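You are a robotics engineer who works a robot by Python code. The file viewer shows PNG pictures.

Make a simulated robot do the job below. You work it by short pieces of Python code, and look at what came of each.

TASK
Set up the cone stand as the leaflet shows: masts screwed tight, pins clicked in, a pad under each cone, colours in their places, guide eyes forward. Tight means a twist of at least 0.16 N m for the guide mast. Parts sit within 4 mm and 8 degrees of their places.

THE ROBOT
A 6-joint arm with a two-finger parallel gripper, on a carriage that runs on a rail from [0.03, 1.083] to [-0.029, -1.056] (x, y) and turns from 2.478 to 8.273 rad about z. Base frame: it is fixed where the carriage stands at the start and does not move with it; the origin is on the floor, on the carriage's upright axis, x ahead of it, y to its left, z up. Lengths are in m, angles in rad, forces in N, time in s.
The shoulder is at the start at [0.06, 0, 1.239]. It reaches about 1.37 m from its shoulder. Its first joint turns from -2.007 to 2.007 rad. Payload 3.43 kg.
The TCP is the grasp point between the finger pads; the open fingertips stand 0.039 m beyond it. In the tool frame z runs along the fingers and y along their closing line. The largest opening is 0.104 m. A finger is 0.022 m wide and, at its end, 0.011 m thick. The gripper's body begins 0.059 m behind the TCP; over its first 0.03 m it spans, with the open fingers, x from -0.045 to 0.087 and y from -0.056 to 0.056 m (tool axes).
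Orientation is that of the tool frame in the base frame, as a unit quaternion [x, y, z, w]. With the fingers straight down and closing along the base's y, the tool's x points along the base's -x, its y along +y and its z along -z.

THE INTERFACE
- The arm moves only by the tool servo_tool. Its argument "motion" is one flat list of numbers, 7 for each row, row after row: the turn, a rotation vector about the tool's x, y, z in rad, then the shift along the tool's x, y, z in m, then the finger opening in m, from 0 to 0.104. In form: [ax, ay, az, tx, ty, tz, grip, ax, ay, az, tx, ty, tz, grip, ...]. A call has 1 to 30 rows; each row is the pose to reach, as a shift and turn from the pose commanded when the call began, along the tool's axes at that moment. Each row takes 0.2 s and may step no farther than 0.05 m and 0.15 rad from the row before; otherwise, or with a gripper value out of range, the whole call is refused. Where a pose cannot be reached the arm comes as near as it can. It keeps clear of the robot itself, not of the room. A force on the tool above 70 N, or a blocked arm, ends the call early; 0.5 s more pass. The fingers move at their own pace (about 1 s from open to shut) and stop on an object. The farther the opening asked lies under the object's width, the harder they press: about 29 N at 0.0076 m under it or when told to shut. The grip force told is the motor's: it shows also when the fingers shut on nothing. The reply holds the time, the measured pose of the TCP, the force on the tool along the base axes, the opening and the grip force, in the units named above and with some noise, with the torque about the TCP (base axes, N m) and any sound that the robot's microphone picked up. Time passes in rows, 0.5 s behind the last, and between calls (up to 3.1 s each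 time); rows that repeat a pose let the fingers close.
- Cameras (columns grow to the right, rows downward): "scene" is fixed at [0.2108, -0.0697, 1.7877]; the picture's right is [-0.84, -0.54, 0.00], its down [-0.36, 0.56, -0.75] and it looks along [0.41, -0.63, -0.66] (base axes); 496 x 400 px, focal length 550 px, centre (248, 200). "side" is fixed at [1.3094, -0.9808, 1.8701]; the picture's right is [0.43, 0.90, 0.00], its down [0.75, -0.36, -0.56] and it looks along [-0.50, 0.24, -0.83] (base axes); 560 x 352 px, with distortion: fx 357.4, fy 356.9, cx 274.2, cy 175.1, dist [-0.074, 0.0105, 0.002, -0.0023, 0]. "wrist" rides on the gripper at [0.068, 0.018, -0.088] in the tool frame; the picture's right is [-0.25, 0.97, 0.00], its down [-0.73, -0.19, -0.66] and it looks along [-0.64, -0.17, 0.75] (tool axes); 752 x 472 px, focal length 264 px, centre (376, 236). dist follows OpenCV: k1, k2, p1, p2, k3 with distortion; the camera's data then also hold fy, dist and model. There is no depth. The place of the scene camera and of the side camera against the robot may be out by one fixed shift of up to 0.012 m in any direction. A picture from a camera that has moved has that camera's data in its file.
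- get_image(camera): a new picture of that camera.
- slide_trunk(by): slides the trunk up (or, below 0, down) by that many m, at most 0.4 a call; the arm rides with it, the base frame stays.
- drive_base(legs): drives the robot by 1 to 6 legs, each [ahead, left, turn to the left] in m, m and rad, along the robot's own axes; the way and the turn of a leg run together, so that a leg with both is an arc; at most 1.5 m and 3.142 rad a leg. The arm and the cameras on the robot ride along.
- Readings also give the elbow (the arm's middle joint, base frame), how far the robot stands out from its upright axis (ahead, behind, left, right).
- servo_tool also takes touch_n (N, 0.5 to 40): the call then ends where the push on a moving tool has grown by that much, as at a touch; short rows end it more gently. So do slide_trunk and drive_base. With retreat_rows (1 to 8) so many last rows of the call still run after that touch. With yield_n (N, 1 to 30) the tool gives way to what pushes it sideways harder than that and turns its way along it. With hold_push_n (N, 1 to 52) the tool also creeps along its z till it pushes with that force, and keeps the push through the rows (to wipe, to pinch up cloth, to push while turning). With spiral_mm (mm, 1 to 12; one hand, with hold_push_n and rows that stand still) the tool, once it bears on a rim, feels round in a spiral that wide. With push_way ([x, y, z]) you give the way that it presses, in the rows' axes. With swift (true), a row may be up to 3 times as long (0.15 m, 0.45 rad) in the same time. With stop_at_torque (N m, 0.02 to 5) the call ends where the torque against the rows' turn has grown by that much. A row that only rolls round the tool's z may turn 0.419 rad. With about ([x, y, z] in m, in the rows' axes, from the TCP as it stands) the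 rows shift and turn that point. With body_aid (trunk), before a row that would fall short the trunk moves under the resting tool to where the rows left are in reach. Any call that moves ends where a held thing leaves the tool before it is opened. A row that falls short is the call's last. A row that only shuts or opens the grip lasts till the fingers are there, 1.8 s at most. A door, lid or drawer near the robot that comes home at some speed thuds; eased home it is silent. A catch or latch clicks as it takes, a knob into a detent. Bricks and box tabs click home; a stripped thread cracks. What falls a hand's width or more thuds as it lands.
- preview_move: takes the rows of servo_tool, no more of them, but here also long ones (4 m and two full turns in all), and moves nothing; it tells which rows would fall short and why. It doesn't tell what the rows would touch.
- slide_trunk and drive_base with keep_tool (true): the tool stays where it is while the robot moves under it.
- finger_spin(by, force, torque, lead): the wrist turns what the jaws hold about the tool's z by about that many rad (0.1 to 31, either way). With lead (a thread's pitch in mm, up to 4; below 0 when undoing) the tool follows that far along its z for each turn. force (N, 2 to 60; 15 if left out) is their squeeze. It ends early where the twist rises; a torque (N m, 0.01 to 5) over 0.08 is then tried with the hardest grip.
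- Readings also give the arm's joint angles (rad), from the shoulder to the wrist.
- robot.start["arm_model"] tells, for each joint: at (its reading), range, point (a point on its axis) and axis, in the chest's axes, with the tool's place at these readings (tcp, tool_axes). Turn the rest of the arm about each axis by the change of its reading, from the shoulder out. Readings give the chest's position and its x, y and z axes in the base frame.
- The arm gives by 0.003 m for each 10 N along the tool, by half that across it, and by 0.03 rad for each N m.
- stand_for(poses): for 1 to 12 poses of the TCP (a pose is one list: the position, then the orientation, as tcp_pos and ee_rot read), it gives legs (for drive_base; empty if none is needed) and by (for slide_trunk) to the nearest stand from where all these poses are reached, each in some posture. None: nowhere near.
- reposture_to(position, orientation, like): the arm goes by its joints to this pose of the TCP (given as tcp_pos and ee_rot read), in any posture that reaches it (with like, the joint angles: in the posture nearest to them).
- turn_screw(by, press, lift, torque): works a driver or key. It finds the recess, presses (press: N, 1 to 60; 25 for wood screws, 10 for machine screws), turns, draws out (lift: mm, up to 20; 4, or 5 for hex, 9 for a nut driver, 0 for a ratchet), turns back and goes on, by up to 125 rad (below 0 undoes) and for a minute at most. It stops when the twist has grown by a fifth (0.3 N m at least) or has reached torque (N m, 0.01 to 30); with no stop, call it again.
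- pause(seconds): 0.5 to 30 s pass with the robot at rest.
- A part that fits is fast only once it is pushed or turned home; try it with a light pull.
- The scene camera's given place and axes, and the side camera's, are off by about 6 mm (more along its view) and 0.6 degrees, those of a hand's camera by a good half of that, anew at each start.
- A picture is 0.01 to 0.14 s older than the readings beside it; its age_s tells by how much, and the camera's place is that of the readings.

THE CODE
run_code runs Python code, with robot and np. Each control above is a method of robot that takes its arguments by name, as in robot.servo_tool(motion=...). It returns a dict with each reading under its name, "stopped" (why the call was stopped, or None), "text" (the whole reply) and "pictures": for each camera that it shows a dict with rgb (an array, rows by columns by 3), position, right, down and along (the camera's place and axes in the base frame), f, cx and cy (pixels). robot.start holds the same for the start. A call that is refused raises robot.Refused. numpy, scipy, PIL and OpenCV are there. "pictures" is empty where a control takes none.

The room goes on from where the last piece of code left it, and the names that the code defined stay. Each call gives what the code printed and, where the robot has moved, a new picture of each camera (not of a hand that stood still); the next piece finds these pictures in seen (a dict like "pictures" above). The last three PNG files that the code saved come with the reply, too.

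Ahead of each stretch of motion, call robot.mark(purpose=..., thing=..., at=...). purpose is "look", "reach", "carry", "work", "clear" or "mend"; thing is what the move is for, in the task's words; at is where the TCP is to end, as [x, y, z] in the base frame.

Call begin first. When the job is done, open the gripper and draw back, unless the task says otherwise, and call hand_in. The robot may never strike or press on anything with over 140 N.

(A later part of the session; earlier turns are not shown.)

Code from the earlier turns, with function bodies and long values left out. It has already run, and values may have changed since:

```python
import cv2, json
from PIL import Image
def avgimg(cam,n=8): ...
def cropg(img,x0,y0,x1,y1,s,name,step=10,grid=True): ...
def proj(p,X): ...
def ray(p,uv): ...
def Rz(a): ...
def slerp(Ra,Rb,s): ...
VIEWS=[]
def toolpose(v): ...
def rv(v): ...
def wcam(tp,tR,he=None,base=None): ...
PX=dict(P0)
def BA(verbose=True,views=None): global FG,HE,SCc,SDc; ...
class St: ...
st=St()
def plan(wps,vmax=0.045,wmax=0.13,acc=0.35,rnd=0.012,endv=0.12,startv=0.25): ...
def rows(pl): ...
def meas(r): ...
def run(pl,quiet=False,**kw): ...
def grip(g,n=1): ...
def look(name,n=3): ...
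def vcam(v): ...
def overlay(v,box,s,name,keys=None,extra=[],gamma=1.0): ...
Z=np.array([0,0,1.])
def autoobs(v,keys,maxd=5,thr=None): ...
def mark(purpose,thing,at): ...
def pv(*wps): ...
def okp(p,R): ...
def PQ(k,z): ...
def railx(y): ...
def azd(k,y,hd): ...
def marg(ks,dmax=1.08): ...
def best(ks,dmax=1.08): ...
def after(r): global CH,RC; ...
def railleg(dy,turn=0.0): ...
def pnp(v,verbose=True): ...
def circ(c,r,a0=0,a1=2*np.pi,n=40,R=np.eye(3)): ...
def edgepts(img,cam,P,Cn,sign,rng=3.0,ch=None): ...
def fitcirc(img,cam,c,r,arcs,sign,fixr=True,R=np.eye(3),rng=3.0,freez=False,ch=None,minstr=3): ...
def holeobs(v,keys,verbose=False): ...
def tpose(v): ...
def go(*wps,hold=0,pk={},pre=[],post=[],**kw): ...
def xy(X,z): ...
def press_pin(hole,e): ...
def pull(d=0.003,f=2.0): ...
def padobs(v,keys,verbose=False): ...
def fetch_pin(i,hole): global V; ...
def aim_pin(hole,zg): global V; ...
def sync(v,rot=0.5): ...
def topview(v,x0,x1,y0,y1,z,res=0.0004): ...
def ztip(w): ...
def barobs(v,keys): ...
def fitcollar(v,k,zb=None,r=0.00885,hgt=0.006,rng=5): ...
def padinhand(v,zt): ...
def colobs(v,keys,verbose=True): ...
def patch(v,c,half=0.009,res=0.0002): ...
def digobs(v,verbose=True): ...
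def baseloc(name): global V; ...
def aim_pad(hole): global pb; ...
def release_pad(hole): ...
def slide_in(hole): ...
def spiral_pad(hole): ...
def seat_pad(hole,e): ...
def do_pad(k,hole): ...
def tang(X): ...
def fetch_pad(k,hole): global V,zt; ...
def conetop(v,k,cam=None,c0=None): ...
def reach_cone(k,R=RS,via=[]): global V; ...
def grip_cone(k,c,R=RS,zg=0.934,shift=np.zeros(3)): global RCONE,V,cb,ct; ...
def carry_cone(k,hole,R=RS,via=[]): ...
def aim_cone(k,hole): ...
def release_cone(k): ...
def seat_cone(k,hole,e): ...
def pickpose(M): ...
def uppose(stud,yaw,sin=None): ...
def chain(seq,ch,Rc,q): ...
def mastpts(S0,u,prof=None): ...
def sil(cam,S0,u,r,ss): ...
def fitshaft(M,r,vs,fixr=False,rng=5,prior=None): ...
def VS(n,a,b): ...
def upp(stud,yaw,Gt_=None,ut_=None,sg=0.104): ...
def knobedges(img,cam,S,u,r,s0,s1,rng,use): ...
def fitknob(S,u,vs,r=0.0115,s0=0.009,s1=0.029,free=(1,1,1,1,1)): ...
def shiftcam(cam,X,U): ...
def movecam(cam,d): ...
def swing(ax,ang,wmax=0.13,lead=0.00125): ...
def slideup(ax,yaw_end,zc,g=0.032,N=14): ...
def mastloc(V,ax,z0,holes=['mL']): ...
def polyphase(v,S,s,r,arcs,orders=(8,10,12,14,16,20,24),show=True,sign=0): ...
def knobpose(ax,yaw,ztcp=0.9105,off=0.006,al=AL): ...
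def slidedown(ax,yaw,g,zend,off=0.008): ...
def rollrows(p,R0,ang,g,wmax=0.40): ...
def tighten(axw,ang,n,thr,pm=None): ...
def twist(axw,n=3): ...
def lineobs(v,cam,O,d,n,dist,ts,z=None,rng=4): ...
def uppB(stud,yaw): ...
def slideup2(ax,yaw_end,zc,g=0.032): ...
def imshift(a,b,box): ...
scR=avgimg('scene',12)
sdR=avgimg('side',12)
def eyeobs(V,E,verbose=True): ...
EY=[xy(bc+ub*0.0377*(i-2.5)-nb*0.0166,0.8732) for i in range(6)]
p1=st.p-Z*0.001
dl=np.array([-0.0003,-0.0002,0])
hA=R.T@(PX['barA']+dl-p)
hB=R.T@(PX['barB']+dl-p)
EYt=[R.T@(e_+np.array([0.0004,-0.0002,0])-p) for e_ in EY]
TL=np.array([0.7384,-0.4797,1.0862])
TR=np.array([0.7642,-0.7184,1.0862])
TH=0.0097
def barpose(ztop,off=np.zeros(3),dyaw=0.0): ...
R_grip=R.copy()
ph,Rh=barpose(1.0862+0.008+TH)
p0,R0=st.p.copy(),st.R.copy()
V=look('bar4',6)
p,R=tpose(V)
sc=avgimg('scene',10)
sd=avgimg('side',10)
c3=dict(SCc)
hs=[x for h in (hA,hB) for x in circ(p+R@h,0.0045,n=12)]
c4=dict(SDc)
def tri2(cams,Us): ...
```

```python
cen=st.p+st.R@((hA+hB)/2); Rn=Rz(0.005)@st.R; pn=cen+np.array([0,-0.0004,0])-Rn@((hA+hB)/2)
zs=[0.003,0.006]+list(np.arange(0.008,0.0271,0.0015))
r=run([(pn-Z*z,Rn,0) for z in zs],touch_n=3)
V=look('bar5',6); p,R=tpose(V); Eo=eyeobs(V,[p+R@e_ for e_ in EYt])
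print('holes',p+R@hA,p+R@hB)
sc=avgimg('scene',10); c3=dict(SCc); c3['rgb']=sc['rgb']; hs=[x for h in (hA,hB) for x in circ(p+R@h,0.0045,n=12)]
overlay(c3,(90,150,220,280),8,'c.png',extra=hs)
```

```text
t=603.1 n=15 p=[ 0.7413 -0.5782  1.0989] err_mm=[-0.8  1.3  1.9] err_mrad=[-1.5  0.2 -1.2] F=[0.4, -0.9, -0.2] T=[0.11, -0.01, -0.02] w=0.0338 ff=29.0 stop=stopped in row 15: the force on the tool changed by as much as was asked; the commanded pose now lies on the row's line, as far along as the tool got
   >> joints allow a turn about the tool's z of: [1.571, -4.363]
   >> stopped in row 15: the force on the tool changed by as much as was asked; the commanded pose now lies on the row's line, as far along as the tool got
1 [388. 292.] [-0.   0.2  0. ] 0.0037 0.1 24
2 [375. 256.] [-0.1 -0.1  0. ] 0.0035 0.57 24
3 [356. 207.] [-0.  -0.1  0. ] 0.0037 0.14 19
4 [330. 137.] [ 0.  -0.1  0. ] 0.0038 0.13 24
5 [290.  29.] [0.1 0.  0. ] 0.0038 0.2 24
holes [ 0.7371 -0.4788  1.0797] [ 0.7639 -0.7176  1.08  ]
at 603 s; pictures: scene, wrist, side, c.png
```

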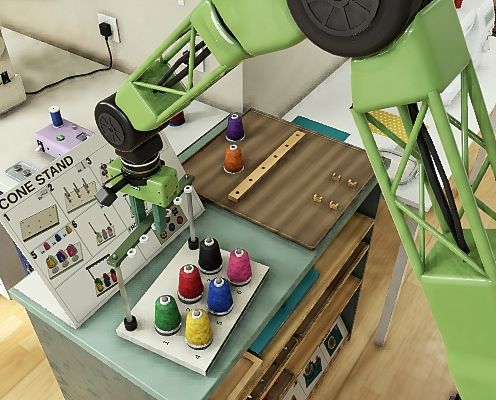

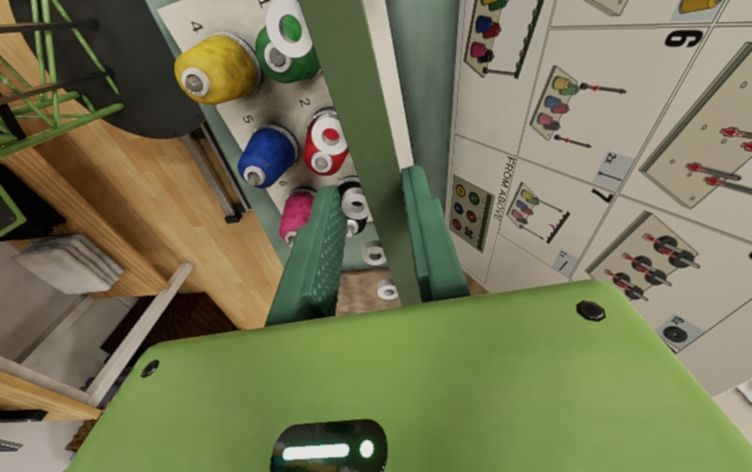

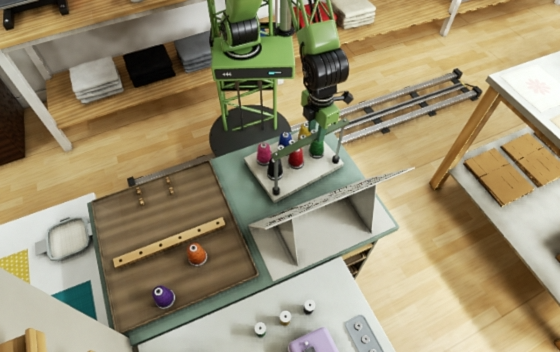

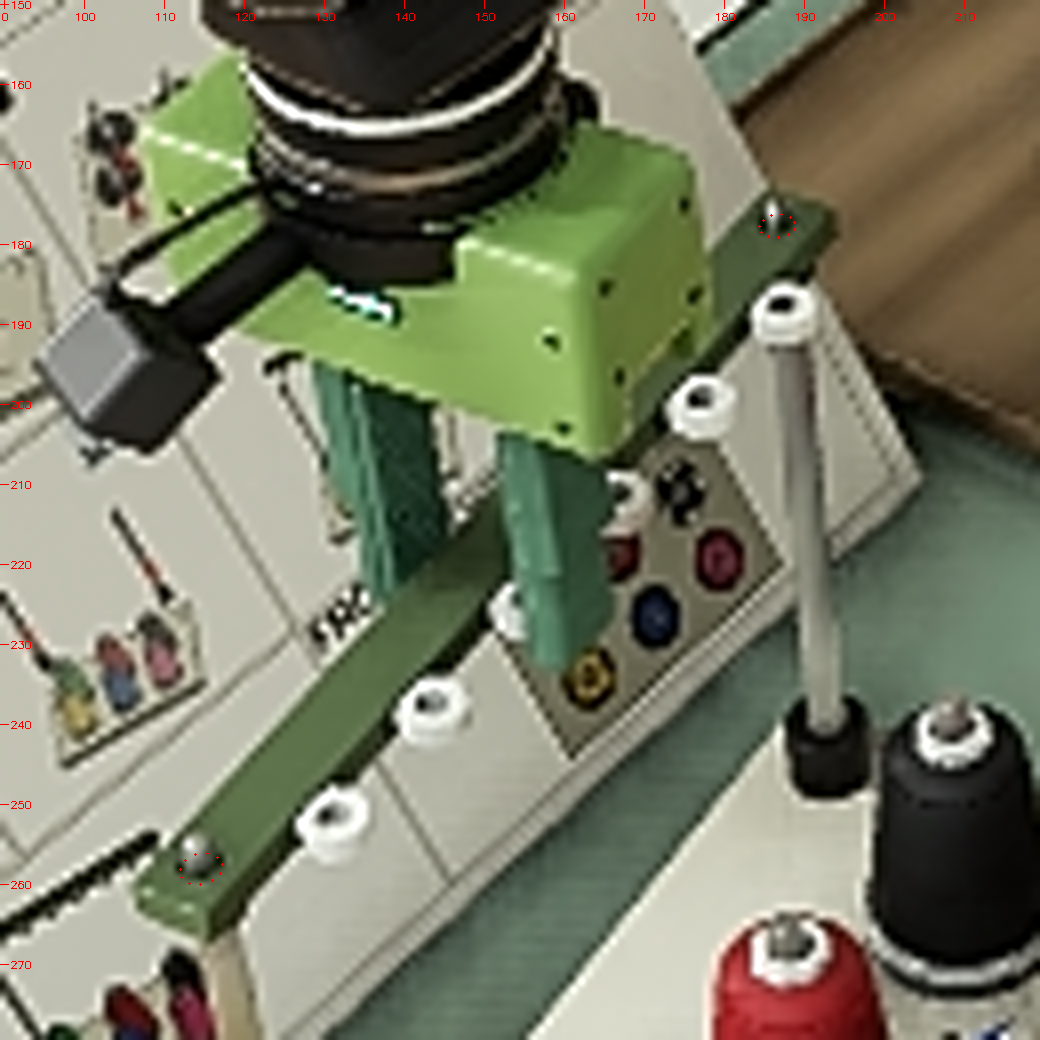

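```python
st.R=st.mR; z0=st.mp[2]
mark('work','guide bar: press it home on the masts',st.p-Z*0.001)
r=run([(st.p,st.R,0)]*6,hold_push_n=12)
print(r['text'])
V=look('bar6',6); p,R=tpose(V); Eo=eyeobs(V,[p+R@e_ for e_ in EYt])
print('holes',p+R@hA,p+R@hB)
sc=avgimg('scene',10); c3=dict(SCc); c3['rgb']=sc['rgb']; hs=[x for h in (hA,hB) for x in circ(p+R@h,0.0045,n=12)]
overlay(c3,(90,150,220,280),8,'c.png',extra=hs)
```

```text
t=604.5 n=6 p=[ 0.7412 -0.5782  1.0988] err_mm=[-0.1 -0.  -0.1] err_mrad=[-0.5 -2.  -0. ] F=[-0.9, -0.3, 9.1] T=[-0.22, 0.0, -0.05] w=0.0338 ff=28.5 stop=None
   >> mean force: [-0.11, -0.06, 9.7]
   >> joints allow a turn about the tool's z of: [1.571, -4.363]
t: 604.5
tcp_pos: [0.7405, -0.5794, 1.0982]
ee_rot: [0.667, 0.745, 0.0, 0.001]
contact_force: [-0.9, -0.3, 9.1]
mean force: [-0.11, -0.06, 9.7]
wrist_torque: [-0.22, 0.0, -0.05]
width: 0.0338
finger_force: 28.5
joint angles: [-0.347, 0.454, 0.0, 1.904, -0.002, 0.782, 1.4]
elbow: [0.3856, -0.5573, 1.6083]
joints allow a turn about the tool's z of: [1.571, -4.363]
trunk travel left (down, up): [-0.622, 0.368]
robot x, y, heading: [-0.0148, -0.5092, -0.415]
stands out: [0.79, 0.808, 1.741, 0.77]
chest position: [-0.0147, -0.5088, 1.0066]
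chest axes: [[0.9163, -0.4004, 0.0003], [0.4004, 0.9163, 0.0001], [-0.0004, 0.0, 1.0]]
1 [388. 292.] [-0.   0.2  0. ] 0.0036 0.04 24
2 [375. 256.] [-0.1 -0.   0. ] 0.0035 0.58 24
3 [356. 207.] [-0.  -0.1  0. ] 0.0037 0.12 19
4 [330. 137.] [-0.  -0.1  0. ] 0.0038 0.06 24
5 [290.  29.] [0. 0. 0.] 0.0038 0.31 24
holes [ 0.7371 -0.4788  1.0795] [ 0.7638 -0.7176  1.08  ]
at 605 s; pictures: scene, wrist, side, c.png
```

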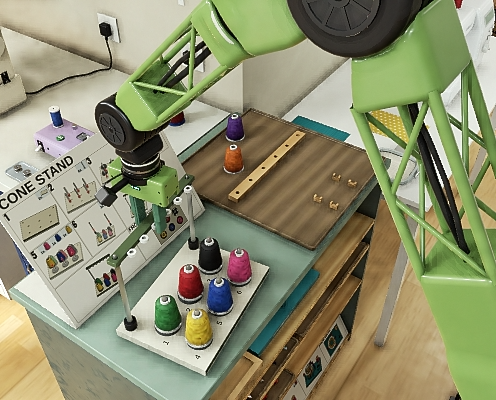

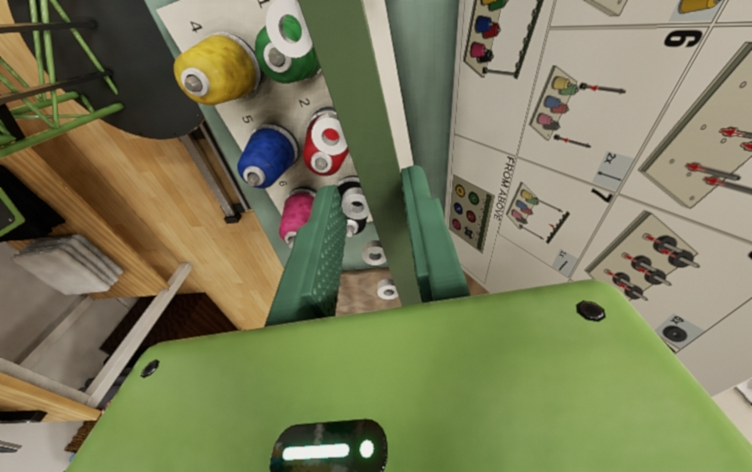

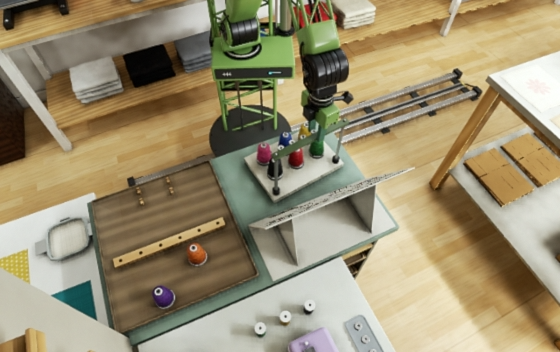

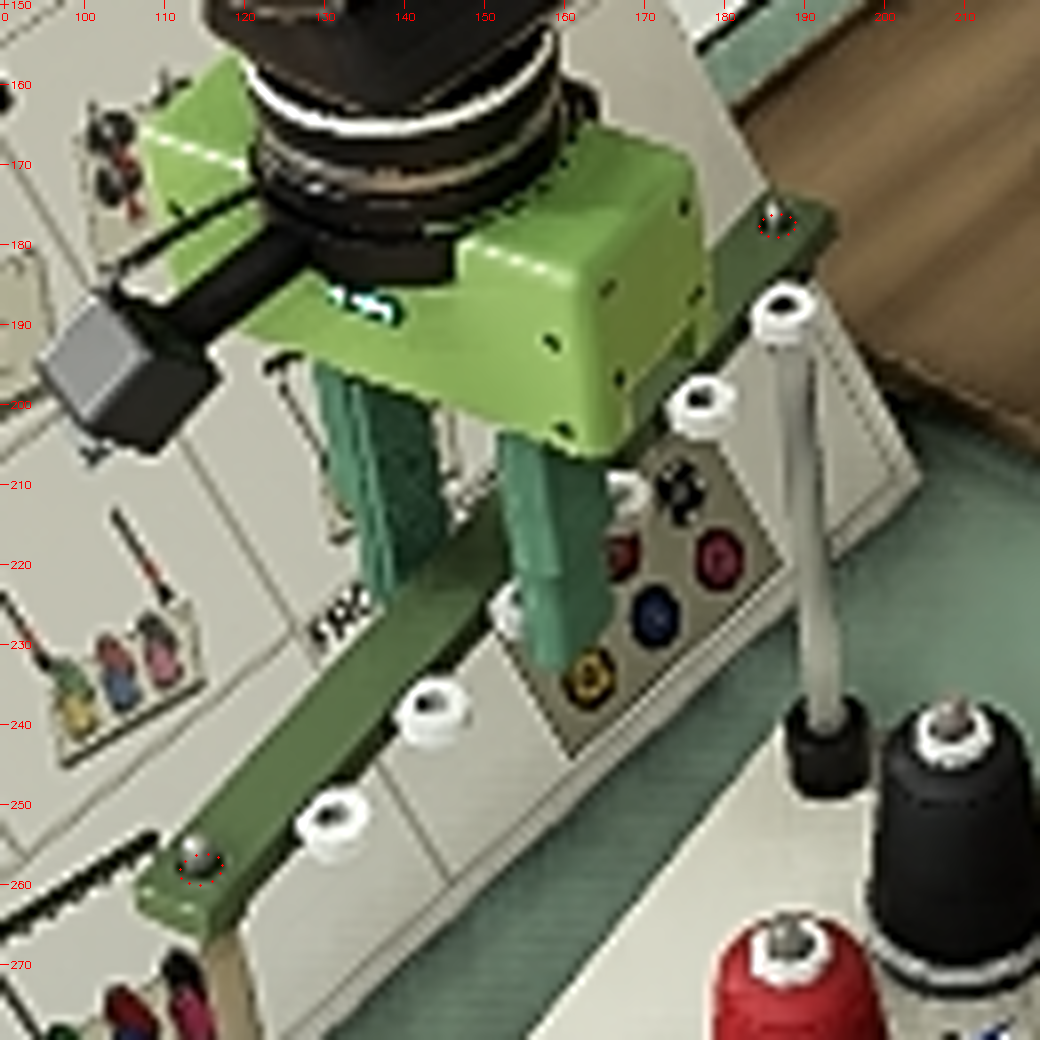

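```python
p0=st.p.copy(); R0=st.R.copy(); p1=p0+Z*0.002
pe=np.array([0.60,-0.68,1.21])
mark('clear','guide bar',pe)
r=go((p1+Z*0.05,R0,0.056),(pe,R0,0.07),pre=[(p1,R0,0),(p1,R0,0.054)],pk=dict(vmax=0.04,wmax=0.12,rnd=0.012),hold=1)
V=look('end',6); sc=avgimg('scene',10); sd=avgimg('side',10)
cropg(sc['rgb'],90,160,280,385,5,'c.png'); cropg(sd['rgb'],240,100,365,210,8,'b.png')
```

```text
t=607.7 n=12 p=[ 0.5997 -0.6785  1.2053] err_mm=[-0.3  1.5 -4.7] err_mrad=[ 9.3 -0.2 -1.3] F=[0.5, 0.7, -0.7] T=[0.01, 0.01, -0.03] w=0.0702 ff=0.1 stop=None
   >> joints allow a turn about the tool's z of: [1.745, -4.189]
at 608 s; pictures: scene, wrist, side, c.png, b.png
```

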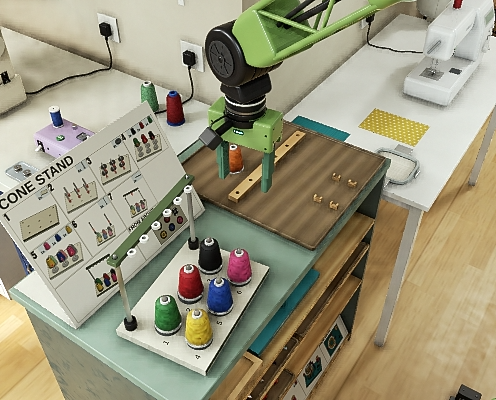

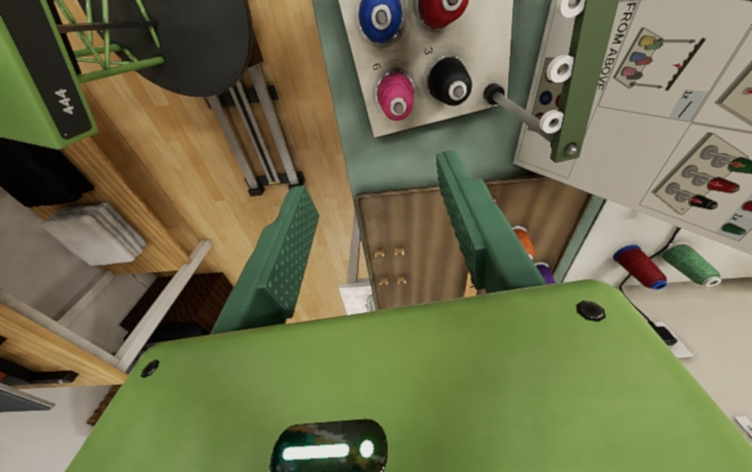

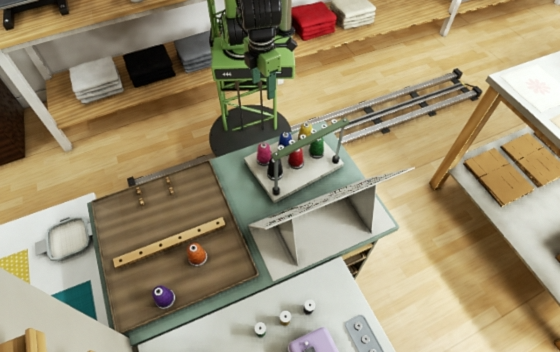

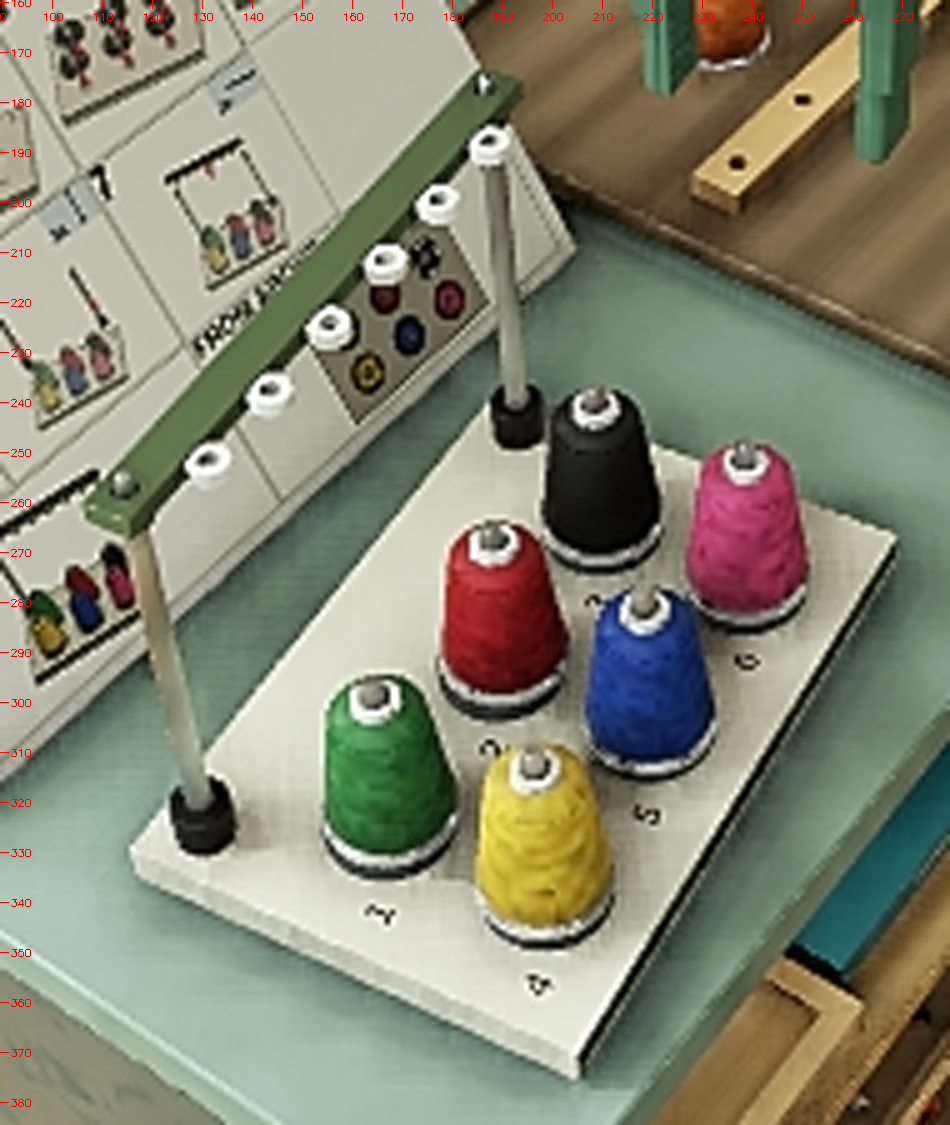

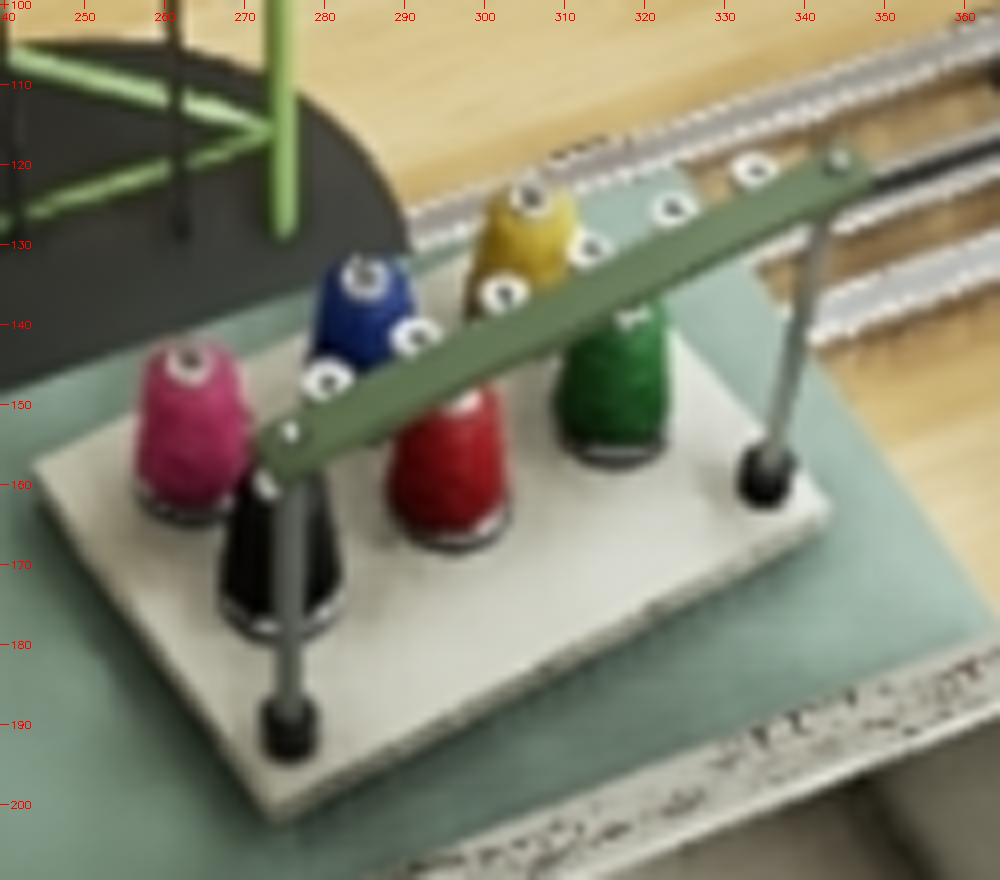

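```python
tiles=[]
for nm in ('mAh','mAt','mAs','mAs2','mAs4','mBh','mBl','mBs2'):
    v=[x for x in VIEWS if x['name']==nm][-1]; cw=vcam(v)
    U=proj(cw,PX['h2']+Z*0.035)[0]; x0,y0=int(U[0])-55,max(0,int(U[1])-60)
    im=(255*(v['rgb']/255.)**0.7).astype(np.uint8); t=cv2.resize(im[y0:y0+120,x0:x0+110],None,fx=3.4,fy=3.4,interpolation=cv2.INTER_CUBIC)
    cv2.putText(t,nm,(5,15),0,0.5,(0,0,255),1); tiles.append(t)
Image.fromarray(np.vstack([np.hstack(tiles[:4]),np.hstack(tiles[4:])])).save('a.png')
# silhouette of the coloured winding gives each cone's axis
def conefit(k,views):
    h=PX[k]; res=[]
    for nm in views:
        v=[x for x in VIEWS if x['name']==nm][-1]; cw=vcam(v); w_=cw['position']-h; a0=np.arctan2(w_[1],w_[0])
        U=proj(cw,circ(h,0.027)); 
        if U[:,1].min()<3 or U[:,1].max()>290 or U[:,0].min()<3 or U[:,0].max()>748: continue
        pc,pr,e,n=fitcirc(v['rgb'],cw,h+Z*0.001,0.0252,[(a0-1.2,a0+1.2)],+1,fixr=True,rng=3,minstr=8)
        rc,rr,e2,n2=fitcirc(v['rgb'],cw,xy(pc,0.8812+0.008),0.0255,[(a0-1.2,a0+1.2)],-1,fixr=True,rng=3.5,minstr=8)
        print(k,nm,'az',int(np.degrees(a0)),'pad',((pc-h)[:2]*1000).round(1),round(e,2),n,'rim-pad',((rc-pc)[:2]*1000).round(1),round(e2,2),n2)
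for k in ('h1','h2','h3'): conefit(k,('mAs','mAs2','mAs3','mAs4','mBl','mBs','mBs2'))
```

```text
h1 mAs2 az -47 pad [-1.1 -0.5] 0.21 21 rim-pad [-0.3 -1.8] 0.46 24
h1 mAs3 az -48 pad [ 0.8 -0.1] 0.32 22 rim-pad [-0.2 -1.9] 0.35 24
h1 mAs4 az -50 pad [-0.4  0.1] 0.39 22 rim-pad [-0.4 -2.3] 0.32 24
h1 mBl az 46 pad [-2.6 -0.4] 0.25 18 rim-pad [-1.8 -1.9] 0.24 17
h1 mBs az 30 pad [-2.2  0.1] 0.66 19 rim-pad [ 0.1 -1.1] 0.3 17
h1 mBs2 az 22 pad [-1.4 -0.1] 0.27 20 rim-pad [-0.2 -0.6] 0.24 18
h2 mAs az -25 pad [-0.7 -0.5] 0.18 19 rim-pad [-0.3 -1.7] 0.2 17
h2 mAs2 az -29 pad [-1.1 -0.1] 0.35 20 rim-pad [-0.2 -2. ] 0.11 18
h2 mAs3 az -32 pad [0.7 0.5] 0.44 23 rim-pad [-0.1 -2.5] 0.42 21
h2 mAs4 az -36 pad [-0.5  0.2] 0.57 23 rim-pad [-0.2 -2.3] 0.35 20
h2 mBl az 61 pad [-2.3 -0.4] 0.18 24 rim-pad [-1.6 -4. ] 0.29 24
h2 mBs az 53 pad [-2.2  0.1] 0.16 24 rim-pad [-0.6 -2. ] 0.25 23
h2 mBs2 az 48 pad [-1.5  1.1] 0.18 24 rim-pad [-0.5 -2. ] 0.2 23
h3 mAs az 11 pad [-0.1 -2. ] 0.75 24 rim-pad [-0.3  1.9] 0.31 24
h3 mAs2 az 1 pad [-0.4 -0.9] 0.52 23 rim-pad [-0.3  1. ] 0.24 24
h3 mAs3 az -4 pad [ 1.4 -0.7] 0.48 22 rim-pad [-0.3  1.3] 0.34 22
h3 mAs4 az -11 pad [ 0.2 -0.8] 0.37 18 rim-pad [-0.3  1. ] 0.38 19
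h3 mBl az 69 pad [-1.4 -2.2] 0.13 20 rim-pad [-1.2 -1.2] 0.41 22
h3 mBs az 66 pad [-1.6 -1.1] 0.22 24 rim-pad [-0.4  1.2] 0.16 22
h3 mBs2 az 62 pad [-1.   0.4] 0.31 24 rim-pad [-0.4  1.2] 0.22 22
at 608 s; pictures: a.png
```

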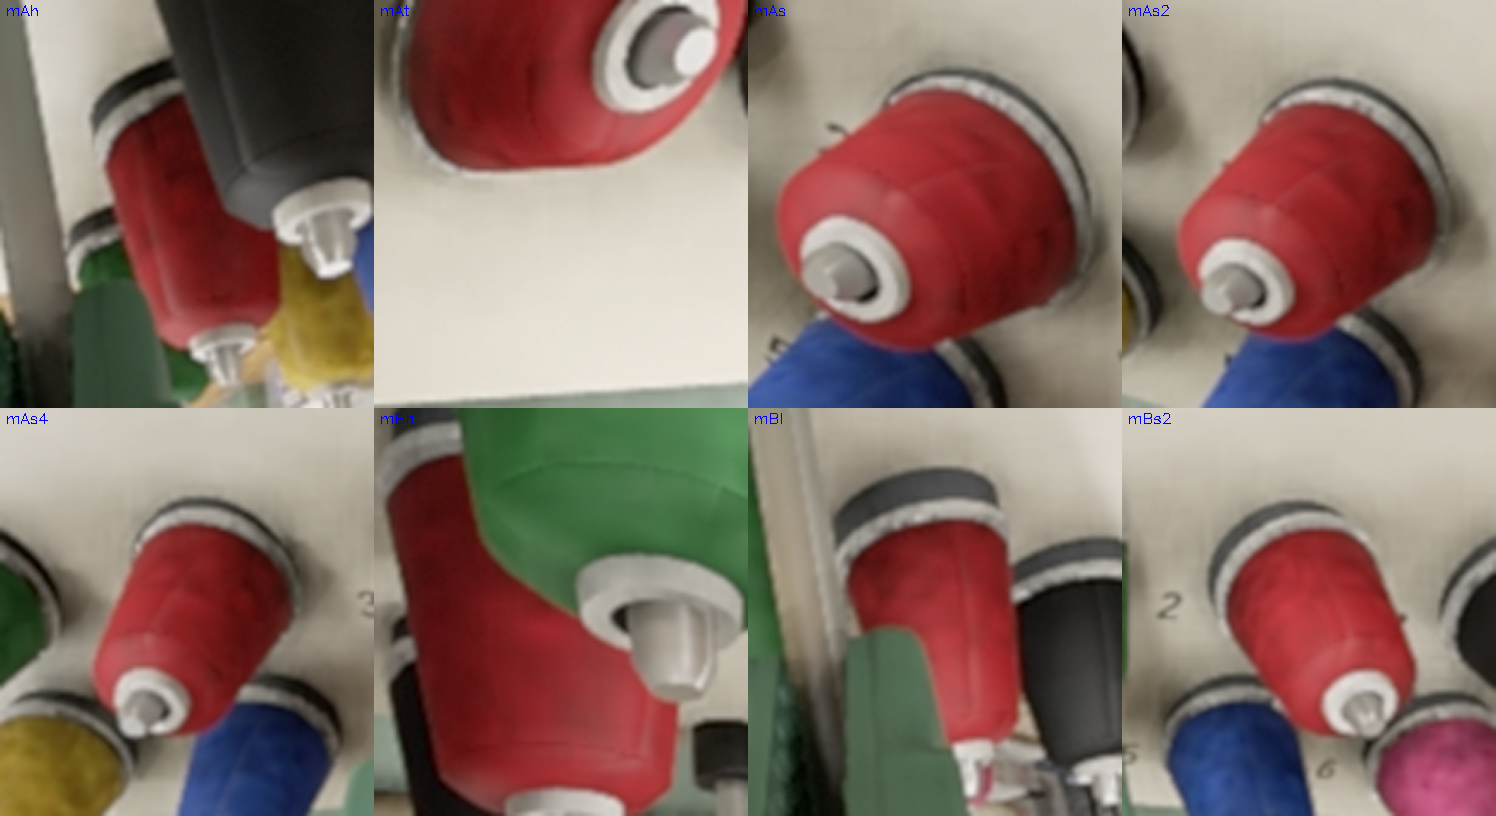

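Request:
hand_in()

```text
Handed in.
```

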